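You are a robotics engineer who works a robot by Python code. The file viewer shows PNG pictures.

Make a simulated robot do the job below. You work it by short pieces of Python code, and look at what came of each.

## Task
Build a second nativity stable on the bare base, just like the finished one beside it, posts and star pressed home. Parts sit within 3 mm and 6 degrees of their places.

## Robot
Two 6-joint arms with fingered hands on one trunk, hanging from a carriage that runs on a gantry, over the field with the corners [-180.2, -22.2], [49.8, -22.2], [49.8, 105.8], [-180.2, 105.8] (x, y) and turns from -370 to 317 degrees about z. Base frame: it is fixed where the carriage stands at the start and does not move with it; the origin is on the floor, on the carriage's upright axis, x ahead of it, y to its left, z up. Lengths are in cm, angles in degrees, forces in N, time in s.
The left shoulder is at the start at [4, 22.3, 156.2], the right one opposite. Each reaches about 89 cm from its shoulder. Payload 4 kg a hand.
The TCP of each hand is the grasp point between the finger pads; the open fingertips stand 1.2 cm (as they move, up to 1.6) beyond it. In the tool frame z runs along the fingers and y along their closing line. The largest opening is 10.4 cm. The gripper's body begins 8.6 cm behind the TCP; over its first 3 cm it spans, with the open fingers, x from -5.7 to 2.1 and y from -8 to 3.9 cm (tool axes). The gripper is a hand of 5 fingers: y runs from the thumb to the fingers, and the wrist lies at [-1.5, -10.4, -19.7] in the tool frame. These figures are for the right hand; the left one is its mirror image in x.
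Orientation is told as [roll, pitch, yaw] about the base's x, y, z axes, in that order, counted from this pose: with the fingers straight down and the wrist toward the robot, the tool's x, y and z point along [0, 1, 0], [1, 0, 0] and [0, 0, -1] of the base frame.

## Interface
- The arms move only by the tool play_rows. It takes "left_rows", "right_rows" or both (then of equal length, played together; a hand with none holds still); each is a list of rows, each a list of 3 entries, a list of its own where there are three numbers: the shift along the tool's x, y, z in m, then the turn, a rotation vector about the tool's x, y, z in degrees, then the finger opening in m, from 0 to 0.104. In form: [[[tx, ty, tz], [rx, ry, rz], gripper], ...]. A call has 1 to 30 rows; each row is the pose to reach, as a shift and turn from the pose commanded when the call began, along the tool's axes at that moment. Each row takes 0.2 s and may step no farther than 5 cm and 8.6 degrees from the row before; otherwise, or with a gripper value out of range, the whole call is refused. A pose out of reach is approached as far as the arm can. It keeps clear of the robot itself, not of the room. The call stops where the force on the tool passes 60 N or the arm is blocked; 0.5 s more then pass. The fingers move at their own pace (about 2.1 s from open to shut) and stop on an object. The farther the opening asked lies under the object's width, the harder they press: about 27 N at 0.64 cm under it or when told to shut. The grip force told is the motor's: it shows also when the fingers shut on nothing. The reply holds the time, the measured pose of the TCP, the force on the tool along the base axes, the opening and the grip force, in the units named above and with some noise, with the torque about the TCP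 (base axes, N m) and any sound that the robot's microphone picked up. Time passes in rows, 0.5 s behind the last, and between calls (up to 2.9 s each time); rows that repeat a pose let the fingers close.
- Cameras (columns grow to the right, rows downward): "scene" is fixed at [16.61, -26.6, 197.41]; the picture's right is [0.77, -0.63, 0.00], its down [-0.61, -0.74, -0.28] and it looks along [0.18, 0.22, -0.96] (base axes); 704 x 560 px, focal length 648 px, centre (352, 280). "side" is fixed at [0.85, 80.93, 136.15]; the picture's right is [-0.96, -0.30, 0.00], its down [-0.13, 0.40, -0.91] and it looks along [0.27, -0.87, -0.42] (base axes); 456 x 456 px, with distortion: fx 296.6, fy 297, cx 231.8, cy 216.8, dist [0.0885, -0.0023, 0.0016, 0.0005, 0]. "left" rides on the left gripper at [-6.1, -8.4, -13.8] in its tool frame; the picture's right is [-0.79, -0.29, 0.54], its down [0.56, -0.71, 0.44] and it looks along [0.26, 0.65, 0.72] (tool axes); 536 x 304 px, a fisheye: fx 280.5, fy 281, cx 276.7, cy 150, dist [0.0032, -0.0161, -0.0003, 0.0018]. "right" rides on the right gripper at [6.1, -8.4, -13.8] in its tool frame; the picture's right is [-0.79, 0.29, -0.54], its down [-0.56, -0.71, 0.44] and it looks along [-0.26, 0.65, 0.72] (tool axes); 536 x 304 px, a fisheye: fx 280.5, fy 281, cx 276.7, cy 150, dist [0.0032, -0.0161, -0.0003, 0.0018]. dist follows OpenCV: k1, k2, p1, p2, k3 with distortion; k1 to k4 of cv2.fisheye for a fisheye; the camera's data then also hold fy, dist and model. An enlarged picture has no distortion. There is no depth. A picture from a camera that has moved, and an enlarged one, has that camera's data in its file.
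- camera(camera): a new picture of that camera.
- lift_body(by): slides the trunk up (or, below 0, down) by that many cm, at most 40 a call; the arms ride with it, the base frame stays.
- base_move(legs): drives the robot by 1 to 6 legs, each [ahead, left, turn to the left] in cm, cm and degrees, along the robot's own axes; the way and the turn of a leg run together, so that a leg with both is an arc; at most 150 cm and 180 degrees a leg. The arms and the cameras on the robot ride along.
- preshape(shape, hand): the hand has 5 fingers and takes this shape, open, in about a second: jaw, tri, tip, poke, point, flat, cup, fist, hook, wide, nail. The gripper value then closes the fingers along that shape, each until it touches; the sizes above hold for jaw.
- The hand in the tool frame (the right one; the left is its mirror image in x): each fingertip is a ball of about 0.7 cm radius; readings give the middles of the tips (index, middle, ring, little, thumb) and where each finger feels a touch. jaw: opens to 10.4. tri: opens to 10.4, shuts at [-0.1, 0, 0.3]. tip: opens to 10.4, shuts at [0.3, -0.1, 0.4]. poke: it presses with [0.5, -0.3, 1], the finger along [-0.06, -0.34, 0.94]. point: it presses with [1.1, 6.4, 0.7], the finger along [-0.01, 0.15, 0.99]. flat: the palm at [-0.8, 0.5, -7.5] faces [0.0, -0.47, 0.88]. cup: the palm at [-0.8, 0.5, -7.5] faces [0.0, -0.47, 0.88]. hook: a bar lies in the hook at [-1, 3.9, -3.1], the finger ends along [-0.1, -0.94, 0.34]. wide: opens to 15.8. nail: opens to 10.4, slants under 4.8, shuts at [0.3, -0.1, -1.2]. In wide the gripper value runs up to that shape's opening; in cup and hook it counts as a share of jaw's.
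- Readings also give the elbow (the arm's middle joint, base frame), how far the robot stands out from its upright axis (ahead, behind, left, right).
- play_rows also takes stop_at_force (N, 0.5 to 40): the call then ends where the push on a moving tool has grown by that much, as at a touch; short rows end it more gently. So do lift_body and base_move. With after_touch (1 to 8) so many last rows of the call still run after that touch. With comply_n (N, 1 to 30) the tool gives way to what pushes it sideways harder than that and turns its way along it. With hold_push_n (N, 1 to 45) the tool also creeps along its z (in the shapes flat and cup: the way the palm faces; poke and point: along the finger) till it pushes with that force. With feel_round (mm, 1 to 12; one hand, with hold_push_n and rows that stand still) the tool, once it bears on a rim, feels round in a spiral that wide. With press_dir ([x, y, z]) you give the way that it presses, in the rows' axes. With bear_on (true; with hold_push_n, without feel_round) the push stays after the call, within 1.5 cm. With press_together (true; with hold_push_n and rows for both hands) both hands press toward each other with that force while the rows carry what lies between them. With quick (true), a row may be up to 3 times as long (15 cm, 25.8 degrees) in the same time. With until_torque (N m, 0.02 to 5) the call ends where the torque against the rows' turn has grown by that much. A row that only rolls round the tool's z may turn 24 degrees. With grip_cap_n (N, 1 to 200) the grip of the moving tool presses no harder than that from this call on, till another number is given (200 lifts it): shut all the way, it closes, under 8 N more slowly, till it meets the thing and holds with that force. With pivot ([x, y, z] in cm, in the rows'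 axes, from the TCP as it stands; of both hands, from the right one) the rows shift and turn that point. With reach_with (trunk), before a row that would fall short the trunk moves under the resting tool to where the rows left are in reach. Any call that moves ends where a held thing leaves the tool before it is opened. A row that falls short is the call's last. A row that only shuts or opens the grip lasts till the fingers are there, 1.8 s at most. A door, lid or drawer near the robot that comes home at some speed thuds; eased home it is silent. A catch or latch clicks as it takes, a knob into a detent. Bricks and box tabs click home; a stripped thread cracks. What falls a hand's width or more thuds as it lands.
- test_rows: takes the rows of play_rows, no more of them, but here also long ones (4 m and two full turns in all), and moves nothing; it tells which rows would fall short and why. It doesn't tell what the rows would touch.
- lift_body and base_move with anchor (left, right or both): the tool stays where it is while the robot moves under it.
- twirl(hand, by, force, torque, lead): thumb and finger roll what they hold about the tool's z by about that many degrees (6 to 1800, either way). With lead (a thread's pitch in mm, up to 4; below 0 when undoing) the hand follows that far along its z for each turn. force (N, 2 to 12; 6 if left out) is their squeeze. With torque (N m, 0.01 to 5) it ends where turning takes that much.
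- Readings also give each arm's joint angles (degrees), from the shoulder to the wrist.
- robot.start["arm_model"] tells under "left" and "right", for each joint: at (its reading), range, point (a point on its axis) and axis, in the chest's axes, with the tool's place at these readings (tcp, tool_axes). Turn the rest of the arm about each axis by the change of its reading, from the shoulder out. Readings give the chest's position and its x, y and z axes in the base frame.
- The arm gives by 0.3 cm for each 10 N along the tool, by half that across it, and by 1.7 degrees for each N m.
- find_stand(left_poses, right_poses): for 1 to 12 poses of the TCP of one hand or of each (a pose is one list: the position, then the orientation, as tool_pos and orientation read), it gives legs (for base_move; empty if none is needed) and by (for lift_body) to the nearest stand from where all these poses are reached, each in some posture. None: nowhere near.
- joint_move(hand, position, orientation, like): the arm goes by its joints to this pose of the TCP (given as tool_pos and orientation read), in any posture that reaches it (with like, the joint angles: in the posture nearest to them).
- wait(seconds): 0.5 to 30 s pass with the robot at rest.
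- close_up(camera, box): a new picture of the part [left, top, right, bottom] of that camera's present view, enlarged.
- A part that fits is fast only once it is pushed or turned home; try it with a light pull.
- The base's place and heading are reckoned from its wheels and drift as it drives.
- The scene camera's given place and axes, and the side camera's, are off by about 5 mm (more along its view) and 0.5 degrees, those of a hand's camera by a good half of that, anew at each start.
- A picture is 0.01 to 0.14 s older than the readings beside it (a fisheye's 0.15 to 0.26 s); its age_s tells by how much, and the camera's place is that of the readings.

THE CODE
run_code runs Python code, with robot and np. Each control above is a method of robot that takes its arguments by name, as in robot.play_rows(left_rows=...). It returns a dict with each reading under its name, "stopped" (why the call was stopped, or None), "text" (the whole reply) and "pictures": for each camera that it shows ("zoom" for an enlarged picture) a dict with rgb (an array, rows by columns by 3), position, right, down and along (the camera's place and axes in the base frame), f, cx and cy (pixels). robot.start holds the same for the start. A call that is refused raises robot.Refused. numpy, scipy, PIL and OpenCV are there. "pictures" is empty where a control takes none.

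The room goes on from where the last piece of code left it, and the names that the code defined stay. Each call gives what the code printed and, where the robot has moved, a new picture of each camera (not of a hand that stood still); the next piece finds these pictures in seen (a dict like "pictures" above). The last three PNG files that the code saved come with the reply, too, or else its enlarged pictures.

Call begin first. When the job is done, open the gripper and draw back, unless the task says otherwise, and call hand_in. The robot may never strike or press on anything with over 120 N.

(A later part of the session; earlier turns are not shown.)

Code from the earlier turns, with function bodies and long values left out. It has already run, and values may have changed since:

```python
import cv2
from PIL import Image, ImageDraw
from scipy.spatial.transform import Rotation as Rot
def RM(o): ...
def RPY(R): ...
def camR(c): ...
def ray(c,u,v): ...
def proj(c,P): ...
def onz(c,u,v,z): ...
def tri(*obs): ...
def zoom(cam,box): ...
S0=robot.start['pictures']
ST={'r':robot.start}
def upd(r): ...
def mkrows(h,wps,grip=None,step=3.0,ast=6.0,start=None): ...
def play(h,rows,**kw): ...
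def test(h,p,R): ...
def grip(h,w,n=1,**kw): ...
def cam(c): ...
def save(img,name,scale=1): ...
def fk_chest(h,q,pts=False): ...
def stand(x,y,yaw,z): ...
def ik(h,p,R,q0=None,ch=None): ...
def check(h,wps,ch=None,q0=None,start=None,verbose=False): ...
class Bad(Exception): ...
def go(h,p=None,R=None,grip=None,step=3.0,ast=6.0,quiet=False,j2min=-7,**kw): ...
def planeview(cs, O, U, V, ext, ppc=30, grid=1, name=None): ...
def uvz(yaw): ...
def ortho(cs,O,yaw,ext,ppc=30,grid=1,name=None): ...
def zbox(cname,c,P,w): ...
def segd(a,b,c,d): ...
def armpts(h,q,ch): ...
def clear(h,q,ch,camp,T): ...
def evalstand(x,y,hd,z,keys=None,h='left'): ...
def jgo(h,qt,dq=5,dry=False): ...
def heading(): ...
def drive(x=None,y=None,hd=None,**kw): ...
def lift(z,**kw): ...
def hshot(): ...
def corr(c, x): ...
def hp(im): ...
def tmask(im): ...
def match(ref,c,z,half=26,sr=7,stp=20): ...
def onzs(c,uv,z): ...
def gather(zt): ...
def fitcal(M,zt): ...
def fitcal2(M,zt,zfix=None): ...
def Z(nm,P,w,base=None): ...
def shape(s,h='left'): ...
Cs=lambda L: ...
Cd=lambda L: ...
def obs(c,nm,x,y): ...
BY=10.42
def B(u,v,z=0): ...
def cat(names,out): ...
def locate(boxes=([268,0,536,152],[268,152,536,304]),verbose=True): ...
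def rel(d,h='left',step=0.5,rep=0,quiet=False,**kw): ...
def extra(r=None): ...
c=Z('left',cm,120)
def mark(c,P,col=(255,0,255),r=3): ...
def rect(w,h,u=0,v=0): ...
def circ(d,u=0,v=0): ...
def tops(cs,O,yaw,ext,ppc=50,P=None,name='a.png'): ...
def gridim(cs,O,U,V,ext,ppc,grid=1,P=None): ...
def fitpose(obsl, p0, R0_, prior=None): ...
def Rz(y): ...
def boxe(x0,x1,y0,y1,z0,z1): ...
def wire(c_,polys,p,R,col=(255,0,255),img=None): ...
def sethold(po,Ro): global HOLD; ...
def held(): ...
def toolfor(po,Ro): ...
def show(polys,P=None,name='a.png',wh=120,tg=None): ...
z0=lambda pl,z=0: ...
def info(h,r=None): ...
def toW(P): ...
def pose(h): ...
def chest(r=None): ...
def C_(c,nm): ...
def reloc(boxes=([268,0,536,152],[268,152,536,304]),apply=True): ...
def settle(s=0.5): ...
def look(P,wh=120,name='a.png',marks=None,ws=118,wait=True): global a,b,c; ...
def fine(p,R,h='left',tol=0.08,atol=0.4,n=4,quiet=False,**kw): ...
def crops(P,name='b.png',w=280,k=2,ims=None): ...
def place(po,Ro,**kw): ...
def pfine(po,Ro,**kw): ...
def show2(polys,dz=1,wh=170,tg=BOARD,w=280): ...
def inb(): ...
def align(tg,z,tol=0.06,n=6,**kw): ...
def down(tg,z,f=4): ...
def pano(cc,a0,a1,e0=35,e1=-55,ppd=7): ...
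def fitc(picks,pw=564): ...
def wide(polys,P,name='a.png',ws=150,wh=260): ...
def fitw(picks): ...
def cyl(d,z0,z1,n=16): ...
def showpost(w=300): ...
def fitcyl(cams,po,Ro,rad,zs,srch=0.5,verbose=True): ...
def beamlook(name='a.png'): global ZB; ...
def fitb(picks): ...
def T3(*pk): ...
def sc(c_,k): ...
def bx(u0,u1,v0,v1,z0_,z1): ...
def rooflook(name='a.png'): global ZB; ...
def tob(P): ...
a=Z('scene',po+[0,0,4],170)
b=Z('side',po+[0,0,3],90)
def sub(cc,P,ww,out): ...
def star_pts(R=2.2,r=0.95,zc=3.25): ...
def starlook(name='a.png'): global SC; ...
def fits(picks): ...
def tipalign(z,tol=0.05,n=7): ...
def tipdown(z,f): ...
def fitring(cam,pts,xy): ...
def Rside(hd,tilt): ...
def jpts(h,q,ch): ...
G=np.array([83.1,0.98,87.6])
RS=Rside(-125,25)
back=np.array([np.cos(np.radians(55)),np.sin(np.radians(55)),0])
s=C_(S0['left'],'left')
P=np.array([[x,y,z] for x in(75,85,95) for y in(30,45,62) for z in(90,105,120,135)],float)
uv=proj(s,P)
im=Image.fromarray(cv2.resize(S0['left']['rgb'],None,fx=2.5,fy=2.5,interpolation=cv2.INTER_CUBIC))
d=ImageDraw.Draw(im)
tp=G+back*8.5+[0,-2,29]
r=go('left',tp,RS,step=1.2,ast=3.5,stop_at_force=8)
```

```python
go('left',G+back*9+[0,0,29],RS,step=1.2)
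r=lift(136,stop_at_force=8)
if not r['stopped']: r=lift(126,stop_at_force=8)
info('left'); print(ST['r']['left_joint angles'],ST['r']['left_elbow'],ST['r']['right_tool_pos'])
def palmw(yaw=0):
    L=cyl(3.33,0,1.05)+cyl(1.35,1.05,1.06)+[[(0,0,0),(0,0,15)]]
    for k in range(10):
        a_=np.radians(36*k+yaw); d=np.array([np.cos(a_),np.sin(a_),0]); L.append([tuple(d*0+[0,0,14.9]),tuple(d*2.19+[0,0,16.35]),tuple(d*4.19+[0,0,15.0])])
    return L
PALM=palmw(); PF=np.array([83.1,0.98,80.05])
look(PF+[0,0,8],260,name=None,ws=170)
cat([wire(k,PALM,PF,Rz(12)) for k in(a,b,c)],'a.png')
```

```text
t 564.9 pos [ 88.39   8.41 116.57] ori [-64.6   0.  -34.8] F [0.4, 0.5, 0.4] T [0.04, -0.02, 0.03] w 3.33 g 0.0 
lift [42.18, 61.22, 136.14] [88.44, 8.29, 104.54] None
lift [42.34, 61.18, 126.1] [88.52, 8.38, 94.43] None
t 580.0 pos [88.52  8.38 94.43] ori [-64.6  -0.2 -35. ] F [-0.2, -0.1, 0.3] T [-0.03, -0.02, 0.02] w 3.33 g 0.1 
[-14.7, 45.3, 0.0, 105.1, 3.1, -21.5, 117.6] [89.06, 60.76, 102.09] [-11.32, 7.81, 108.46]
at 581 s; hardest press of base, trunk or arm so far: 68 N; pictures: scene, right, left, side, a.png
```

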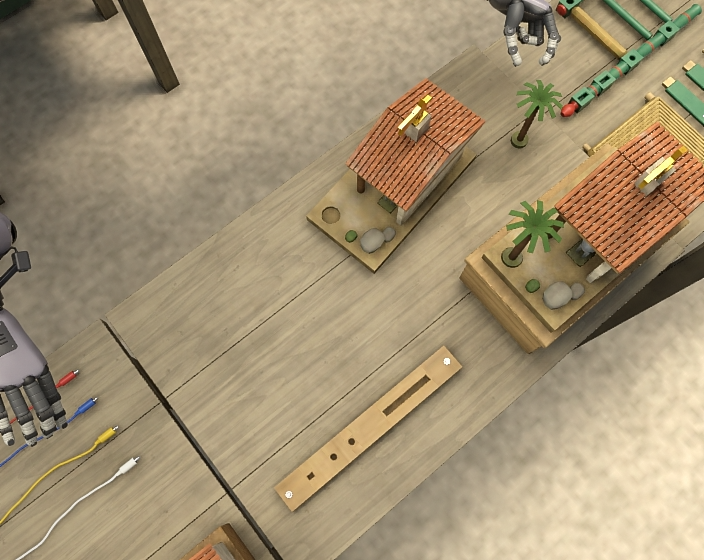

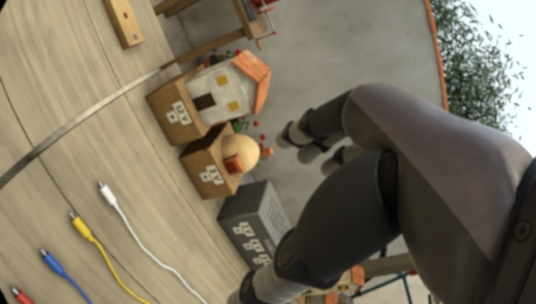

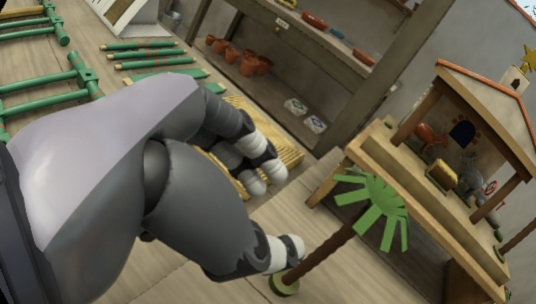

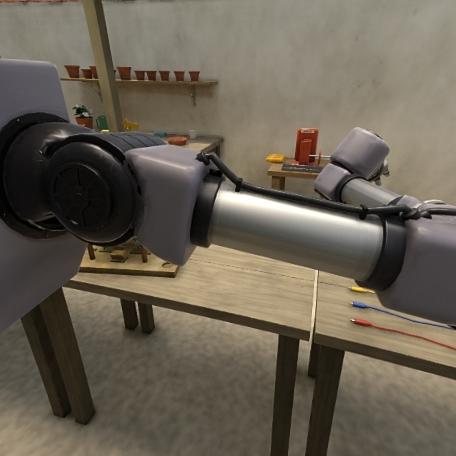

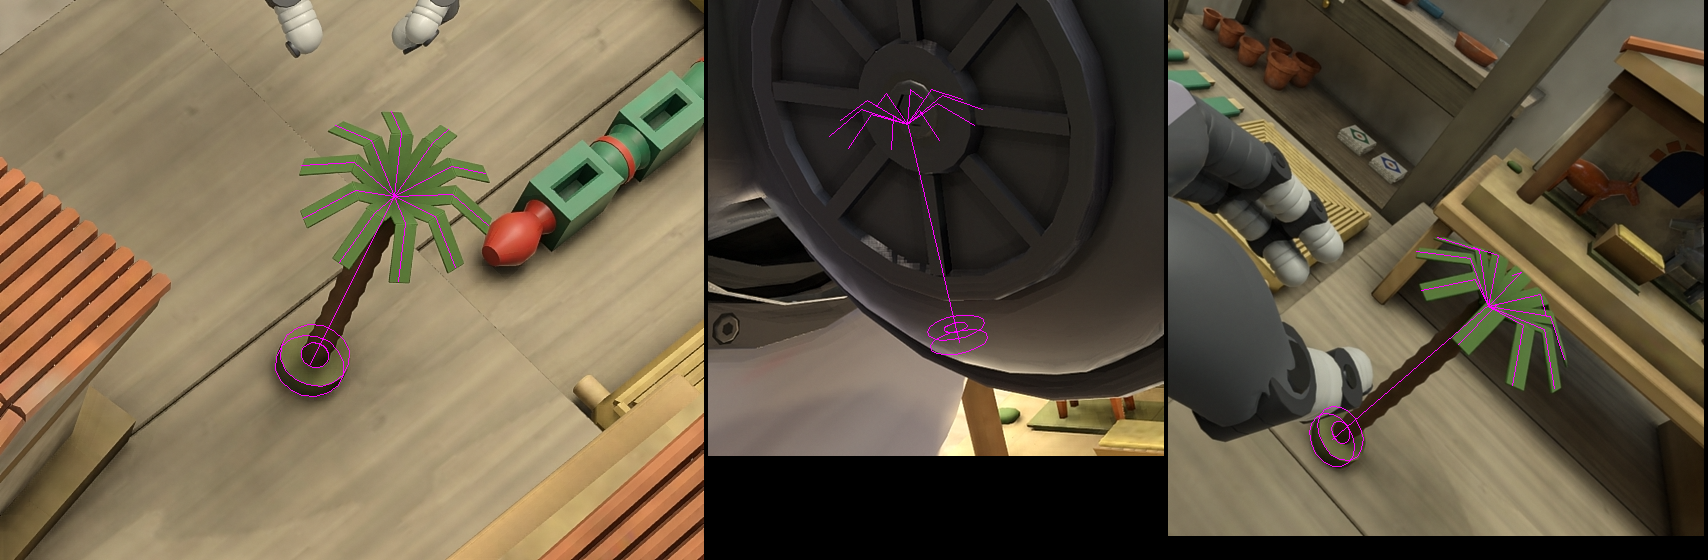

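```python
grip('left',4.4,n=1)
Gt=G+RS@np.array([0,0.12,-0.3])
r=go('left',Gt+back*6.5+[0,0,2.5],RS,step=1.0,stop_at_force=4); print(r['stopped'])
r=go('left',Gt+back*2.8+[0,0,0.6],RS,step=1.0,stop_at_force=4); print(r['stopped'])
print(ST['r']['left_joint angles'],ST['r']['left_elbow']); extra()
look(PF+[0,0,8],200,name=None,ws=170)
cat([wire(k,PALM,PF,Rz(12)) for k in(a,c)],'a.png')
```

```text
t 581.3 pos [88.53  8.38 94.43] ori [-64.6  -0.2 -35. ] F [0.1, -0.2, 0.2] T [-0.01, -0.03, -0.01] w 4.29 g 0.1 
t 583.7 pos [86.87  6.39 90.48] ori [-65.1   0.5 -35. ] F [-0.1, 0.2, -0.5] T [-0.01, -0.03, -0.02] w 4.33 g 0.2 
None
t 585.7 pos [85.07  3.43 88.22] ori [-65.2   0.  -35.1] F [-0.3, -0.3, -0.3] T [0.01, -0.01, -0.04] w 4.33 g 0.0 
None
[-1.7, 27.0, 0.0, 94.0, 12.9, -22.1, 89.4] [80.26, 55.57, 95.25]
   | left_fingertips: [[-0.85, 2.82, 0.44], [0.98, 2.9, 0.38], [2.61, -0.66, -5.6], [4.14, -1.02, -6.24], [-0.03, -2.98, 0.36]]
at 586 s; hardest press of base, trunk or arm so far: 68 N; pictures: scene, left, side, a.png
```

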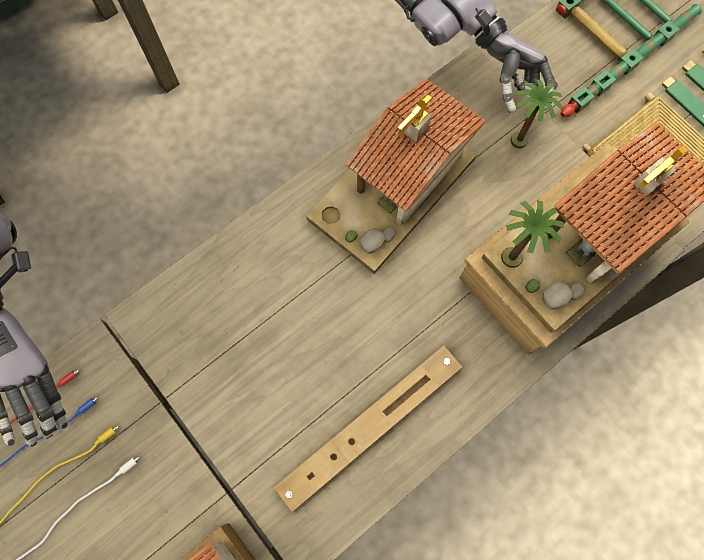

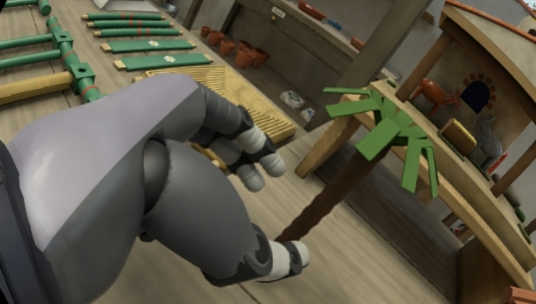

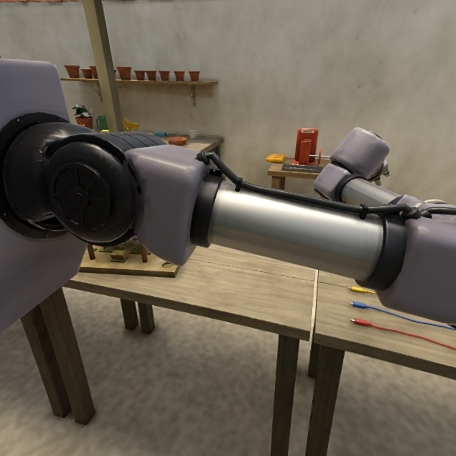

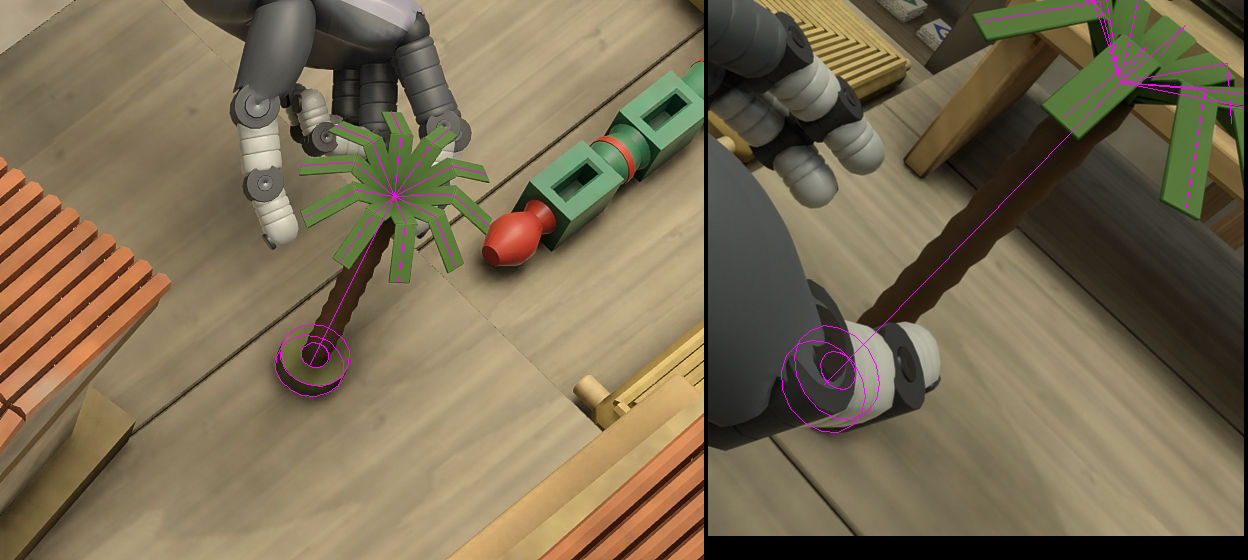

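```python
Gt=G+RS@np.array([0,0.08,-0.3])
r=go('left',Gt,RS,step=1.0,stop_at_force=3); print(r['stopped'])
fine(Gt,RS,tol=0.12,n=5)
p,R=pose('left'); print('trunk in tool',(R.T@(G-p)).round(2))
grip('left',2.4,n=1); extra()
grip('left',0,n=3,grip_cap_n=7); extra()
look(PF+[0,0,8],200,name=None,ws=170)
cat([wire(k,PALM,PF,Rz(12)) for k in(a,c)],'a.png')
```

```text
t 587.9 pos [83.13  1.24 87.8 ] ori [-64.8  -0.1 -35.2] F [-0.3, -0.6, 0.5] T [0.03, -0.01, 0.0] w 4.33 g 0.1 
None
t 589.5 pos [83.37  1.19 87.81] ori [-64.7  -0.1 -35. ] F [-0.6, 0.2, 0.0] T [-0.01, 0.0, -0.01] w 4.33 g 0.0 
trunk in tool [ 0.05 -0.1   0.39]
t 590.8 pos [83.37  1.2  87.79] ori [-64.7  -0.  -35.1] F [0.7, -0.6, 0.9] T [0.03, -0.03, 0.0] w 2.51 g 0.1 
   | left_mean force: [0.04, -0.2, 0.0] | left_fingertips: [[-0.72, 1.75, 0.38], [1.01, 1.95, 0.34], [2.61, -0.66, -5.6], [4.14, -1.02, -6.24], [0.0, -1.98, 0.17]]
t 592.5 pos [83.38  1.21 87.78] ori [-64.7  -0.  -35.1] F [0.5, -0.1, 0.4] T [0.02, -0.06, 0.01] w 1.06 g 6.9 
   | left_mean force: [0.14, 0.04, 0.19] | left_fingertips: [[-0.55, 1.04, 0.41], [0.96, 0.91, 0.4], [2.58, -0.71, -6.11], [4.2, -0.91, -6.57], [0.04, -1.48, 0.31]] | left_touch: [[-0.58, 0.56, 0.26], [0.93, 0.55, 0.59], -, -, [-0.2, -0.81, 0.39]]
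at 593 s; hardest press of base, trunk or arm so far: 68 N; pictures: scene, left, side, a.png
```

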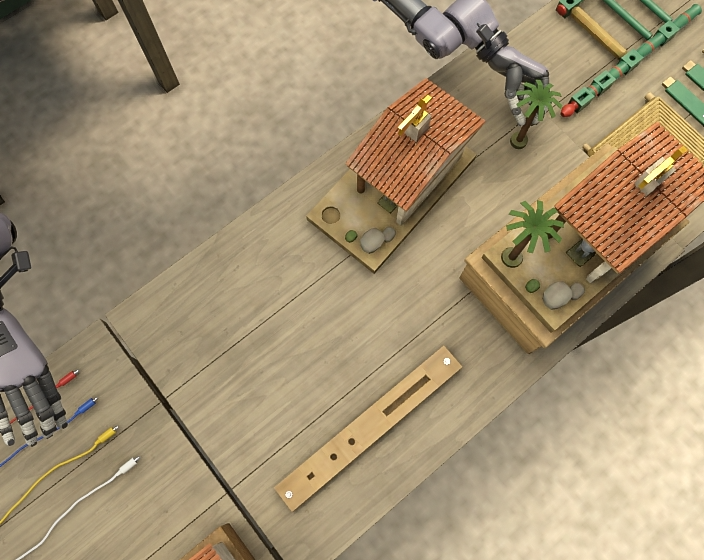

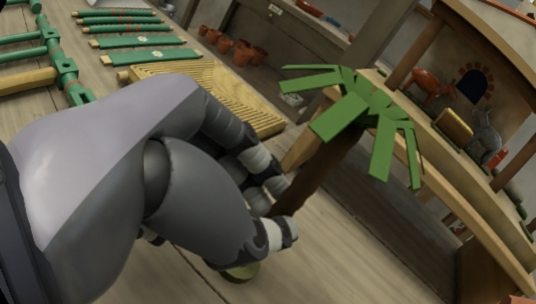

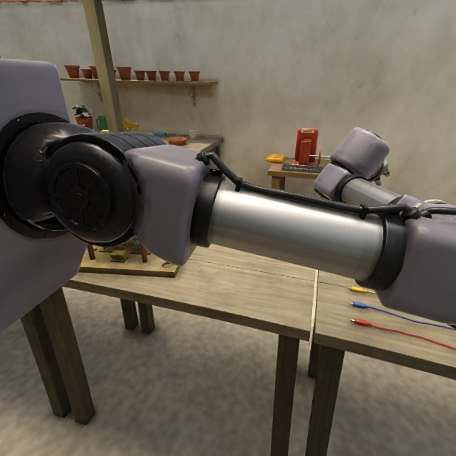

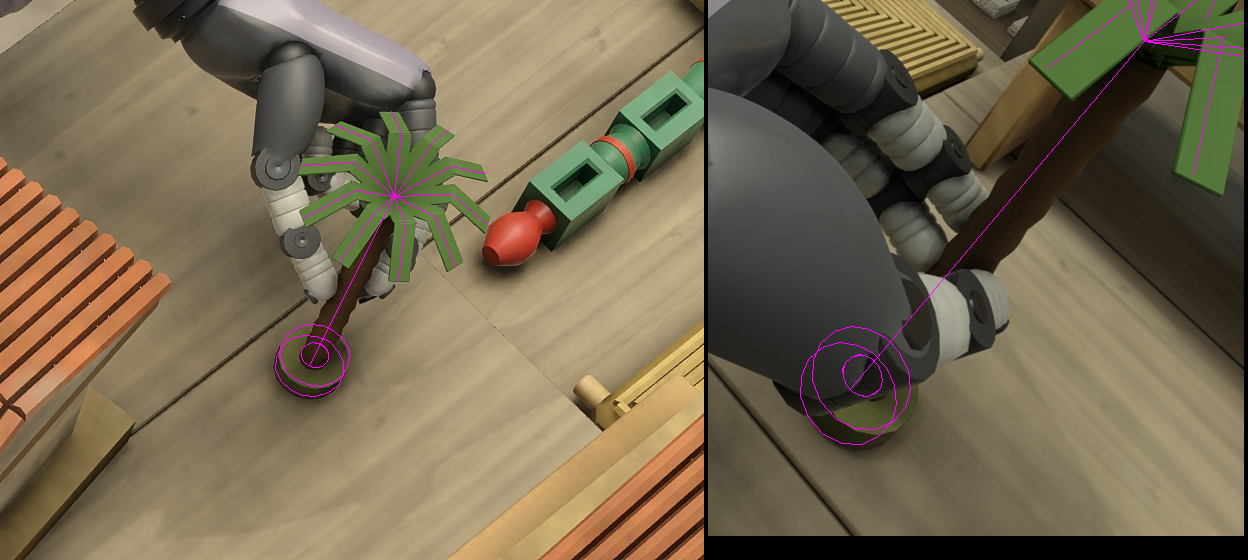

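```python
sethold(PF+[-0.06,-0.05,0],Rz(12))
rel([0,0,2.0],step=0.5,rep=3); extra()
def palmlook(name='a.png',side=False):
    po,Ro=held(); look(po+Ro@np.array([0,0,8.]),300,name=None,ws=140)
    ims=[a,c]+([b] if side else [])
    cat([wire(k,PALM,po,Ro) for k in ims],name)
palmlook()
```

```text
hold [ 6.82 -0.11  3.68]
t 594.6 pos [83.42  1.37 89.68] ori [-64.7  -0.  -35.1] F [0.2, 0.2, -1.1] T [0.02, 0.01, -0.03] w 1.01 g 6.5 
   | left_mean force: [0.17, -0.05, -0.36] | left_fingertips: [[-0.55, 1.04, 0.41], [0.96, 0.91, 0.4], [2.67, -0.37, -6.63], [4.34, -0.64, -6.98], [0.04, -1.48, 0.31]] | left_touch: [[-0.61, 0.6, 0.32], [0.77, 0.41, 0.7], -, -, [-0.09, -0.83, 0.39]]
at 595 s; hardest press of base, trunk or arm so far: 68 N; pictures: scene, left, side, a.png
```

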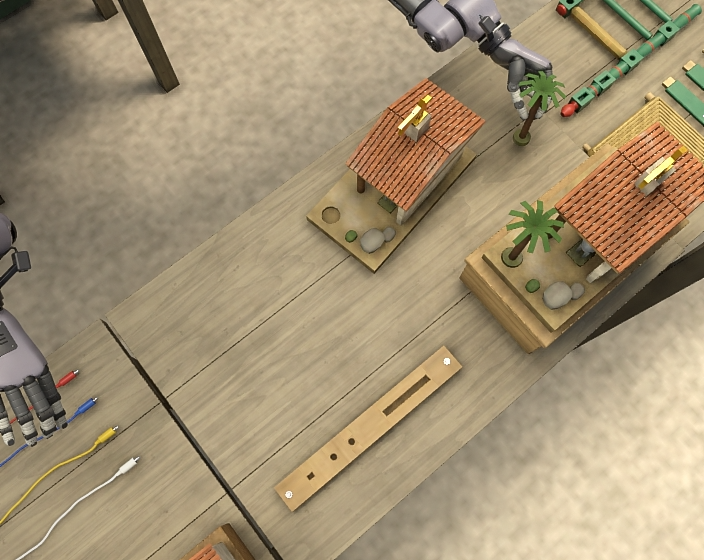

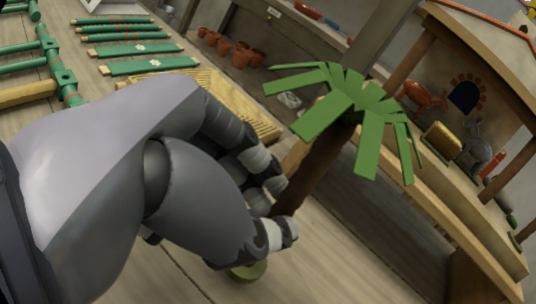

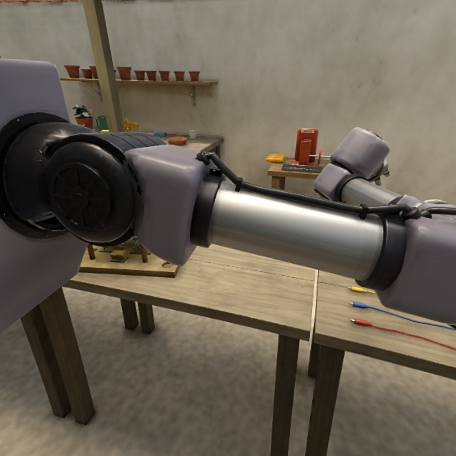

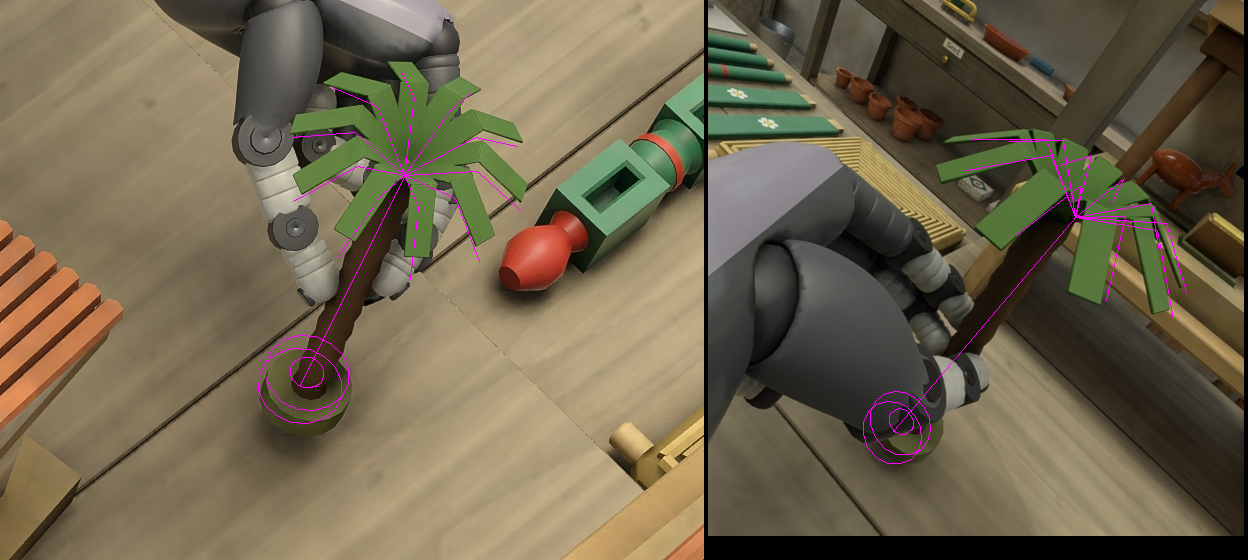

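```python
c_prev=c; a_prev=a
r=robot.wait(seconds=1.5); upd(r); extra()
palmlook()
cat([a_prev['rgb'],a['rgb']],'b.png')
```

```text
| left_mean force: [-0.06, -0.09, -0.39] | left_fingertips: [[-0.55, 1.04, 0.41], [1.06, 0.77, 0.45], [2.67, -0.37, -6.63], [4.34, -0.64, -6.98], [0.04, -1.48, 0.31]] | left_touch: [[-0.61, 0.62, 0.32], [0.85, 0.39, 0.61], -, -, [-0.11, -0.82, 0.41]]
at 597 s; hardest press of base, trunk or arm so far: 68 N; pictures: scene, side, a.png, b.png
```

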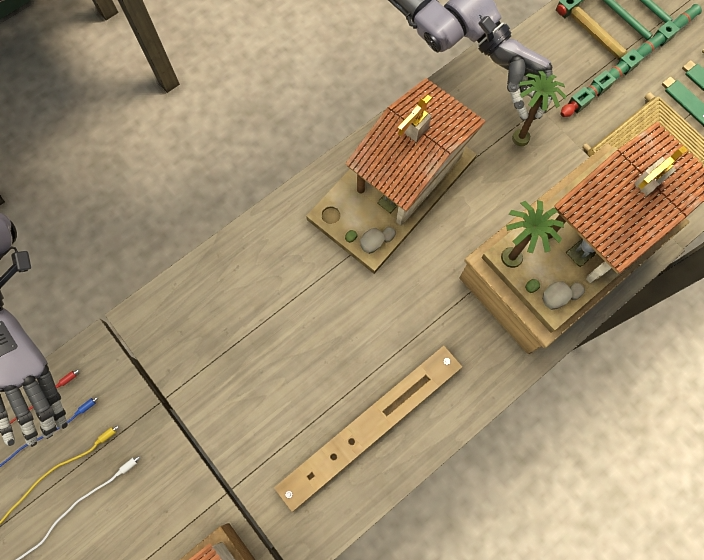

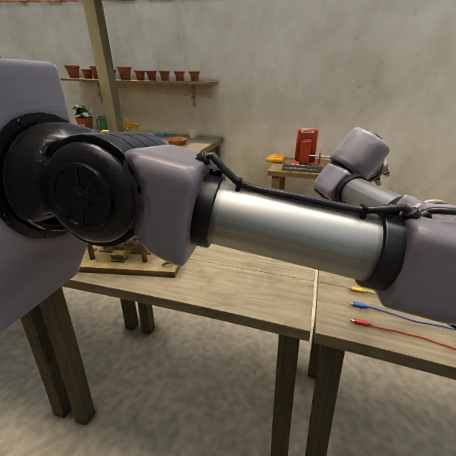

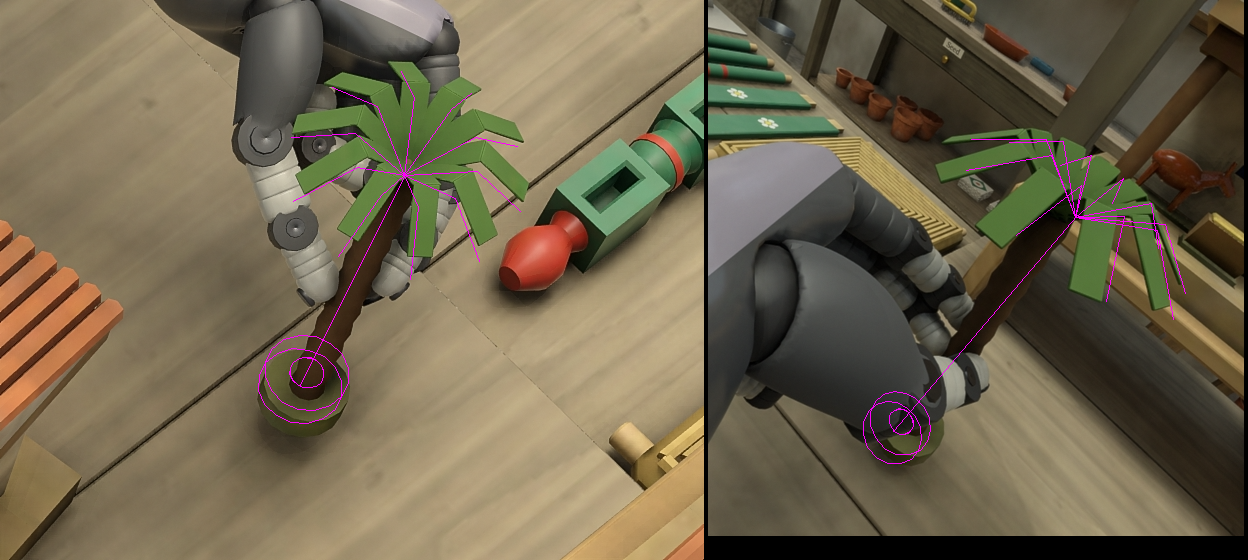

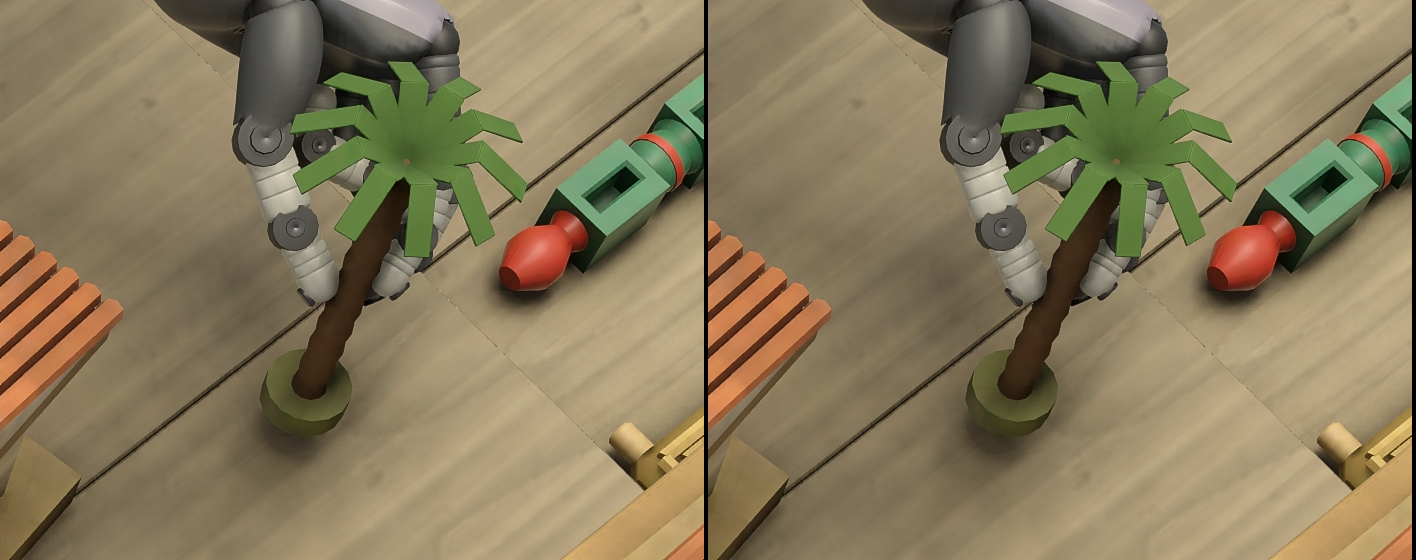

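```python
lift(134); extra(); palmlook('b.png')
```

```text
lift [42.14, 61.23, 133.68] [83.42, 1.44, 97.51] None
   | left_fingertips: [[-0.55, 1.04, 0.41], [1.06, 0.77, 0.45], [2.67, -0.37, -6.63], [4.34, -0.64, -6.98], [0.04, -1.48, 0.31]] | left_touch: [[-0.69, 0.58, 0.24], [0.75, 0.42, 0.61], -, -, [-0.07, -0.84, 0.4]]
at 599 s; hardest press of base, trunk or arm so far: 68 N; pictures: scene, right, left, side, b.png
```

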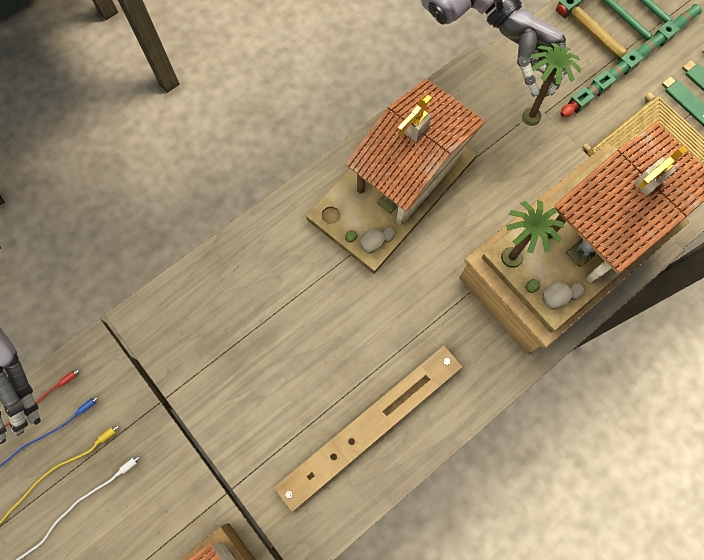

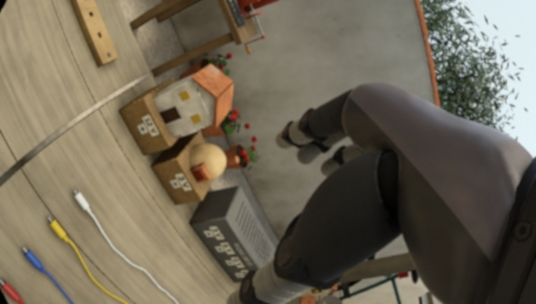

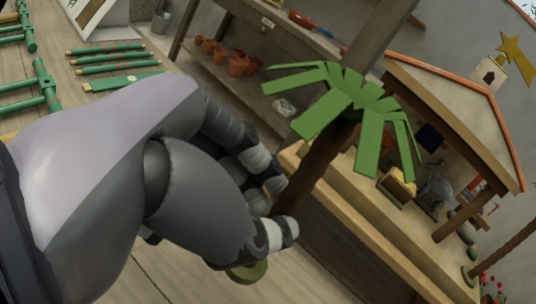

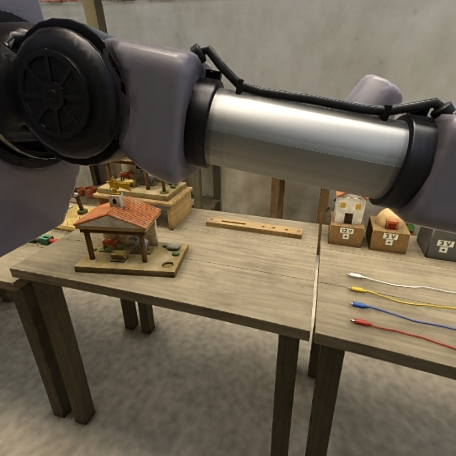

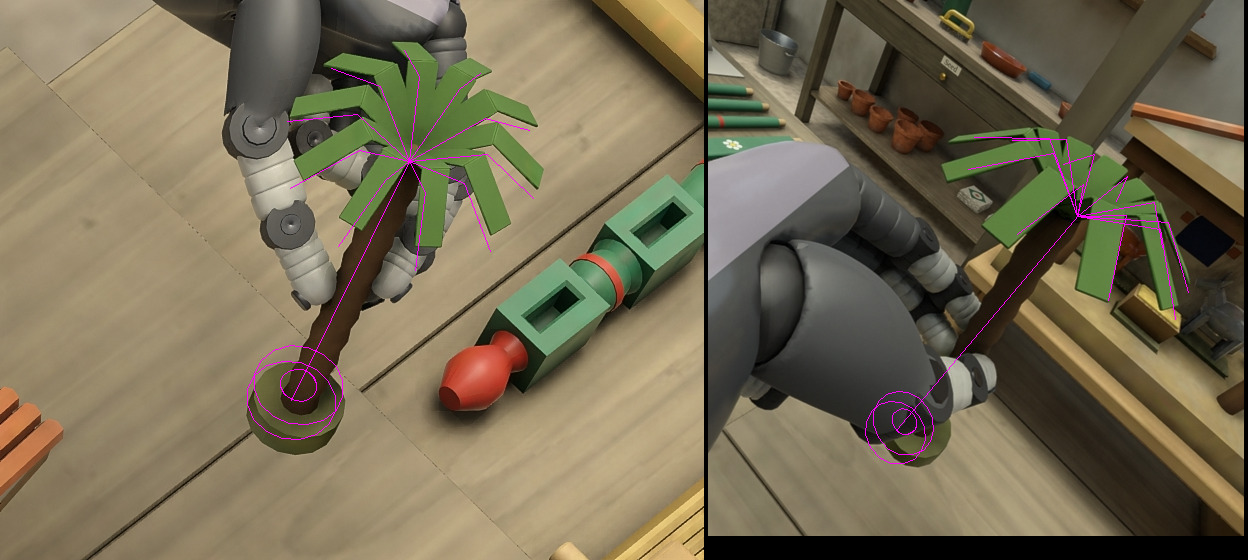

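```python
lift(157.5); print(held()[0].round(1))
drive(20,58); drive(3,58)
extra(); print(held()[0].round(1))
R2=Rside(-125+34.4,25); PT=B(-16.28,1.02,-0.55); HI=B(-21.5,4.0,0)
p,R=pose('left'); tp=np.array([HI[0],HI[1]+0.3,p[2]])
Q,e=check('left',[(tp,R2)]); print(Q.round(0),e); print(test('left',tp,R2)); print(jpts('left',Q[-1],chest())[3:].round(0).tolist())
palmlook()
```

```text
lift [42.14, 61.15, 157.4] [83.42, 1.3, 121.3] None
[ 83.1   1.  113.6]
drive [20.32, 58.14, -89.2] [20.48, 57.95, 157.31] -89.43 [61.4, -1.99, 121.38] [-64.7, -0.2, -35.4] None
drive [3.1, 58.24, -89.5] [3.07, 58.03, 157.53] -89.43 [43.98, -1.96, 121.47] [-64.7, -0.2, -35.4] None
   | left_fingertips: [[-0.55, 1.04, 0.41], [0.95, 0.78, 0.36], [2.67, -0.37, -6.63], [4.34, -0.64, -6.98], [-0.04, -1.31, 0.27]] | left_touch: [[-0.57, 0.54, 0.44], [0.86, 0.4, 0.68], -, -, [-0.08, -0.71, 0.46]]
[ 43.7  -2.2 113.7]
[[  2.  24.   0.  95.  12. -28.  87.]
 [ -7.  17.   0. 104. -19. -32. 113.]
 [-14.   8.   0. 110. -41. -39. 126.]
 [-20.  -4.   0. 114. -59. -43. 135.]] 2.331146442689253e-11
every row is in reach
left fingertips at the last pose, as now bent (base frame): [[38.9, 13.5, 121.9], [38.6, 14.1, 120.5], [37.4, 21.2, 121.9], [37.1, 22.3, 120.6], [36.4, 13.8, 121.4]]
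[[23.0, 63.0, 124.0], [23.0, 53.0, 122.0], [27.0, 33.0, 128.0], [31.0, 29.0, 127.0]]
at 607 s; hardest press of base, trunk or arm so far: 68 N; pictures: scene, right, left, side, a.png
```

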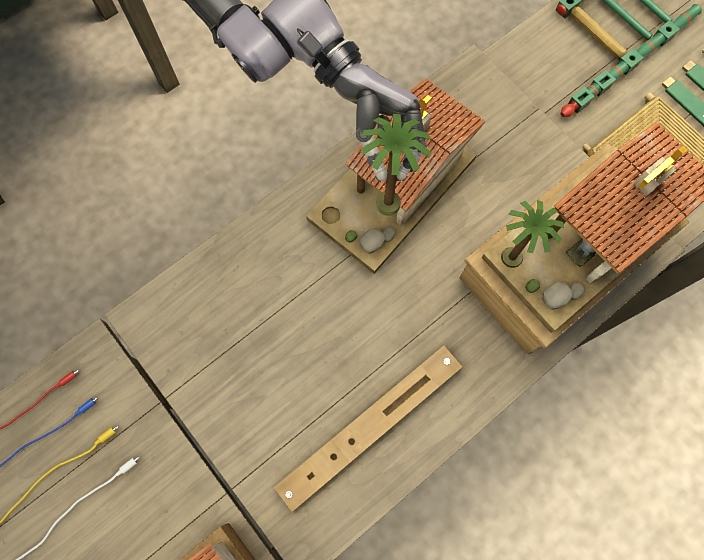

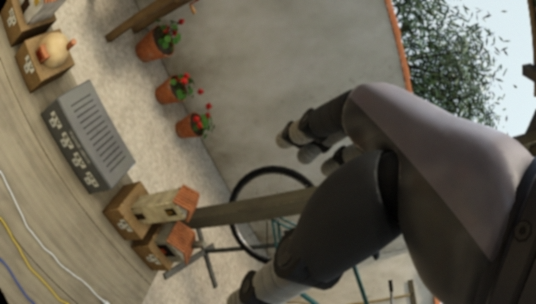

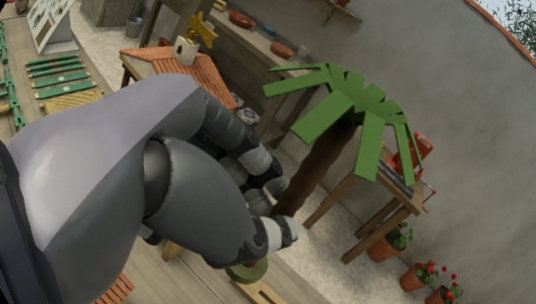

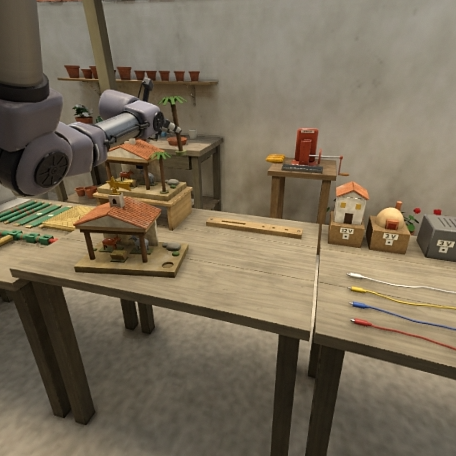

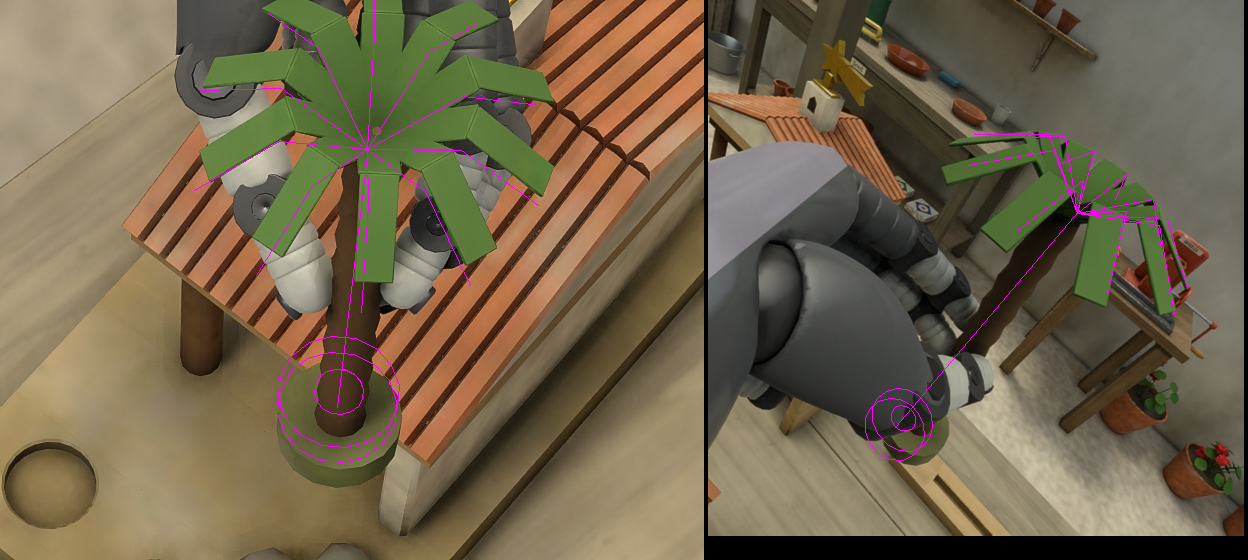

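```python
R2=Rside(-125+34.4,29); HI=B(-19.8,3.2,0)
p,R=pose('left'); tp=np.array([HI[0],HI[1],p[2]])
go('left',tp,R2,step=1.5,ast=4)
print(ST['r']['left_joint angles'],ST['r']['left_elbow']); extra()
def palm3(name='a.png',side=True):
    global SC
    po,Ro=held(); P=po+Ro@np.array([0,0,8.]); look(P,300,name=None,ws=150)
    SC=[sub(a,P,560,560),sub(b,P,456,560),sub(c,P,536,560)]
    save(np.hstack([wire(k,circ(0,0,1.81) if False else [],po,Ro,img=wire(k,PALM,po,Ro)) for k in SC]),name); save(np.hstack([k['rgb'] for k in SC]),'b.png')
    print('foot rel recess',(Rz(BY).T@(po-PT)).round(2),Rot.from_matrix(Rz(BY).T@Ro).as_euler('xyz',degrees=True).round(1))
palm3()
```

```text
t 609.4 pos [ 39.56  13.39 121.55] ori [-60.9  -0.1  -0.8] F [0.0, 0.0, -0.2] T [0.0, 0.0, -0.01] w 0.89 g 6.7 
[-17.4, -0.7, 0.0, 115.6, -50.9, -49.3, 126.9] [24.89, 61.56, 123.69]
   | left_fingertips: [[-0.55, 1.04, 0.41], [0.91, 0.75, 0.32], [2.67, -0.37, -6.63], [4.34, -0.64, -6.98], [-0.15, -1.37, 0.31]] | left_touch: [[-0.61, 0.52, 0.29], [0.81, 0.4, 0.71], -, -, [-0.21, -0.71, 0.42]]
foot rel recess [-3.54  2.39 32.13] [ 2.5 -2.9 35.8]
at 610 s; hardest press of base, trunk or arm so far: 68 N; pictures: scene, left, side, a.png, b.png
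```

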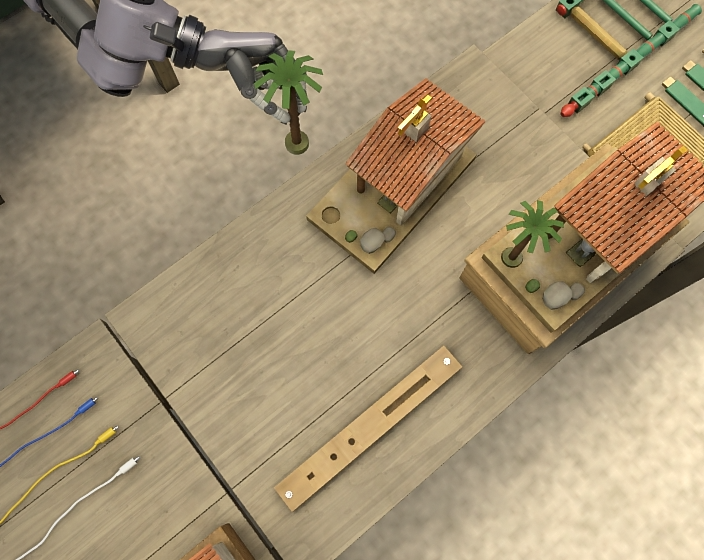

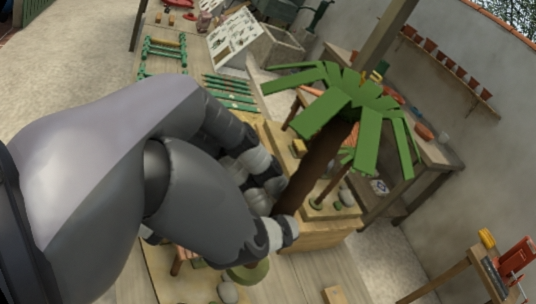

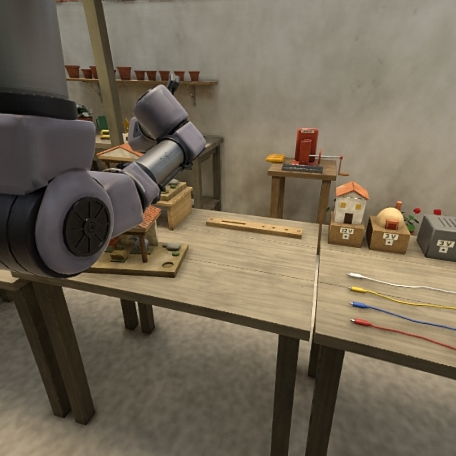

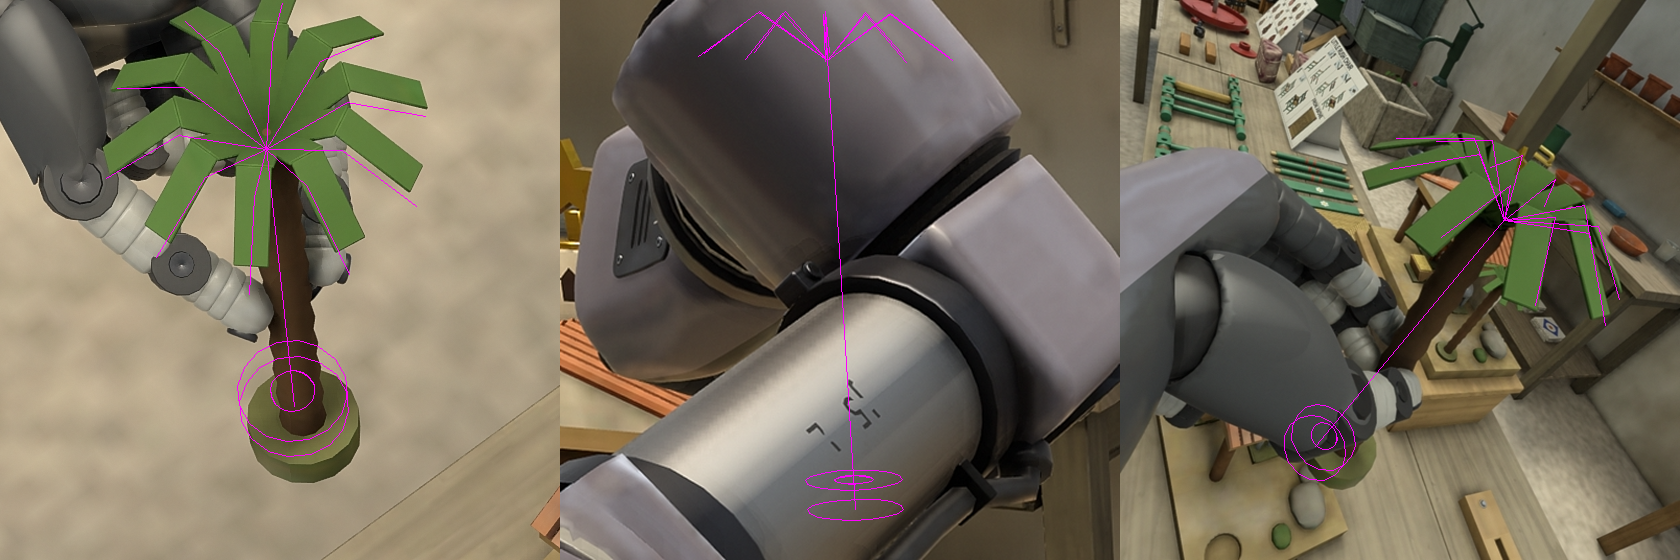

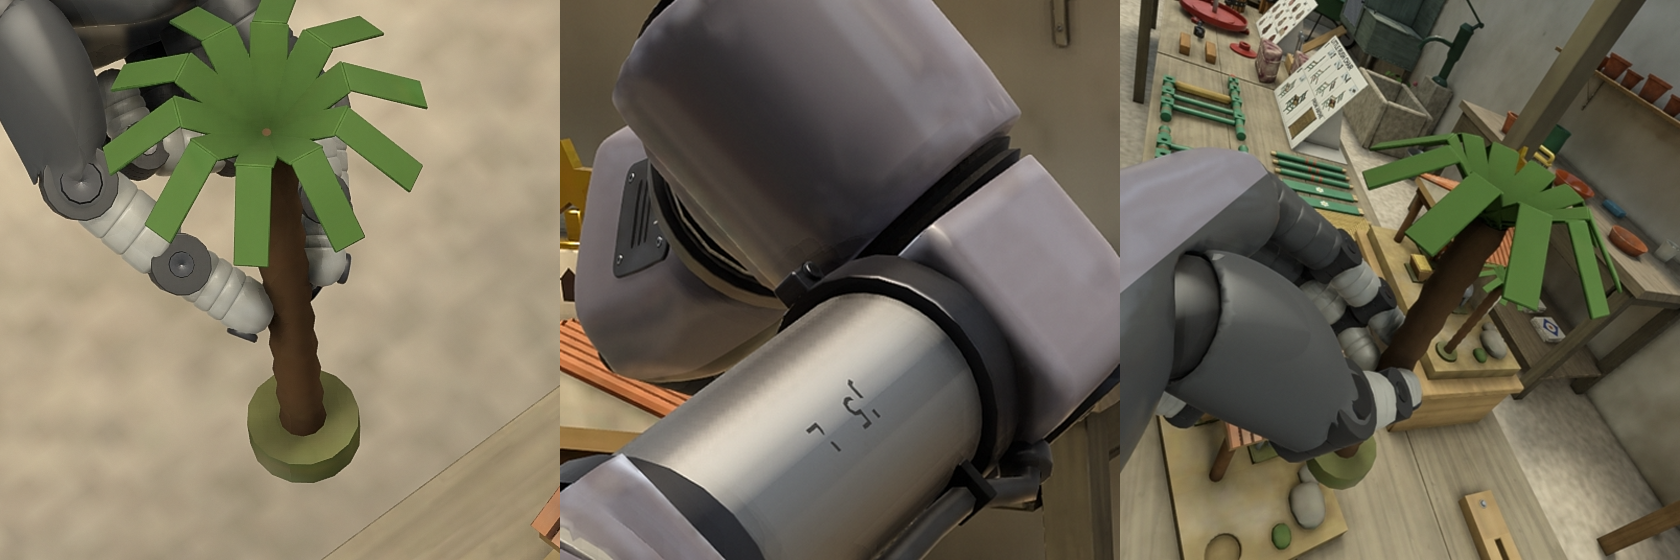

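```python
TIPS=np.array([[4.19*np.cos(np.radians(36*k)),4.19*np.sin(np.radians(36*k)),15.0] for k in range(10)])
def fitpalm(tips,other,shift={}):
    po,Ro=held(); obs=[]
    for u,v in tips:
        i=int(u//560); uv=proj(SC[i],TIPS@Ro.T+po)+np.array(shift.get(i,(0,0))); k=np.argmin(np.linalg.norm(uv-[u%560,v],axis=1)); obs.append((SC[i],TIPS[k],u%560,v))
    obs+=[(SC[int(u//560)],m,u%560,v) for m,u,v in other]
    po,Ro=fitpose(obs,po,Ro); sethold(po,Ro)
    print('foot rel recess',(Rz(BY).T@(po-PT)).round(2),'axis',(Rz(BY).T@Ro[:,2]).round(3),'yaw',Rot.from_matrix(Rz(BY).T@Ro).as_euler('xyz',degrees=True).round(1))
    save(np.hstack([wire(k,PALM,po,Ro) for k in SC]),'c.png')
fitpalm([(115,76),(109,161),(160,232),(251,265),(350,245),(417,178),(425,95),(372,25),(188,14),(1366,180),(1418,243),(1523,305),(1598,316)],[((0,0,14.95),266,132),((0,0,1.05),303,415)],shift={0:(0,-18),2:(-18,0)})
```

```text
fit res [0.11 0.1  0.13 0.09 0.04 0.04 0.05 0.05 0.15 0.11 0.11 0.23 0.17 0.03 0.05]
obj [ 39.17  12.53 113.75] [ 0.5  2.6 47.7]
hold [ 6.38 -0.35  4.56]
foot rel recess [-4.    1.49 32.08] axis [0.04 0.02 1.  ] yaw [ 0.5  2.6 37.3]
at 610 s; hardest press of base, trunk or arm so far: 68 N; pictures: c.png
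```

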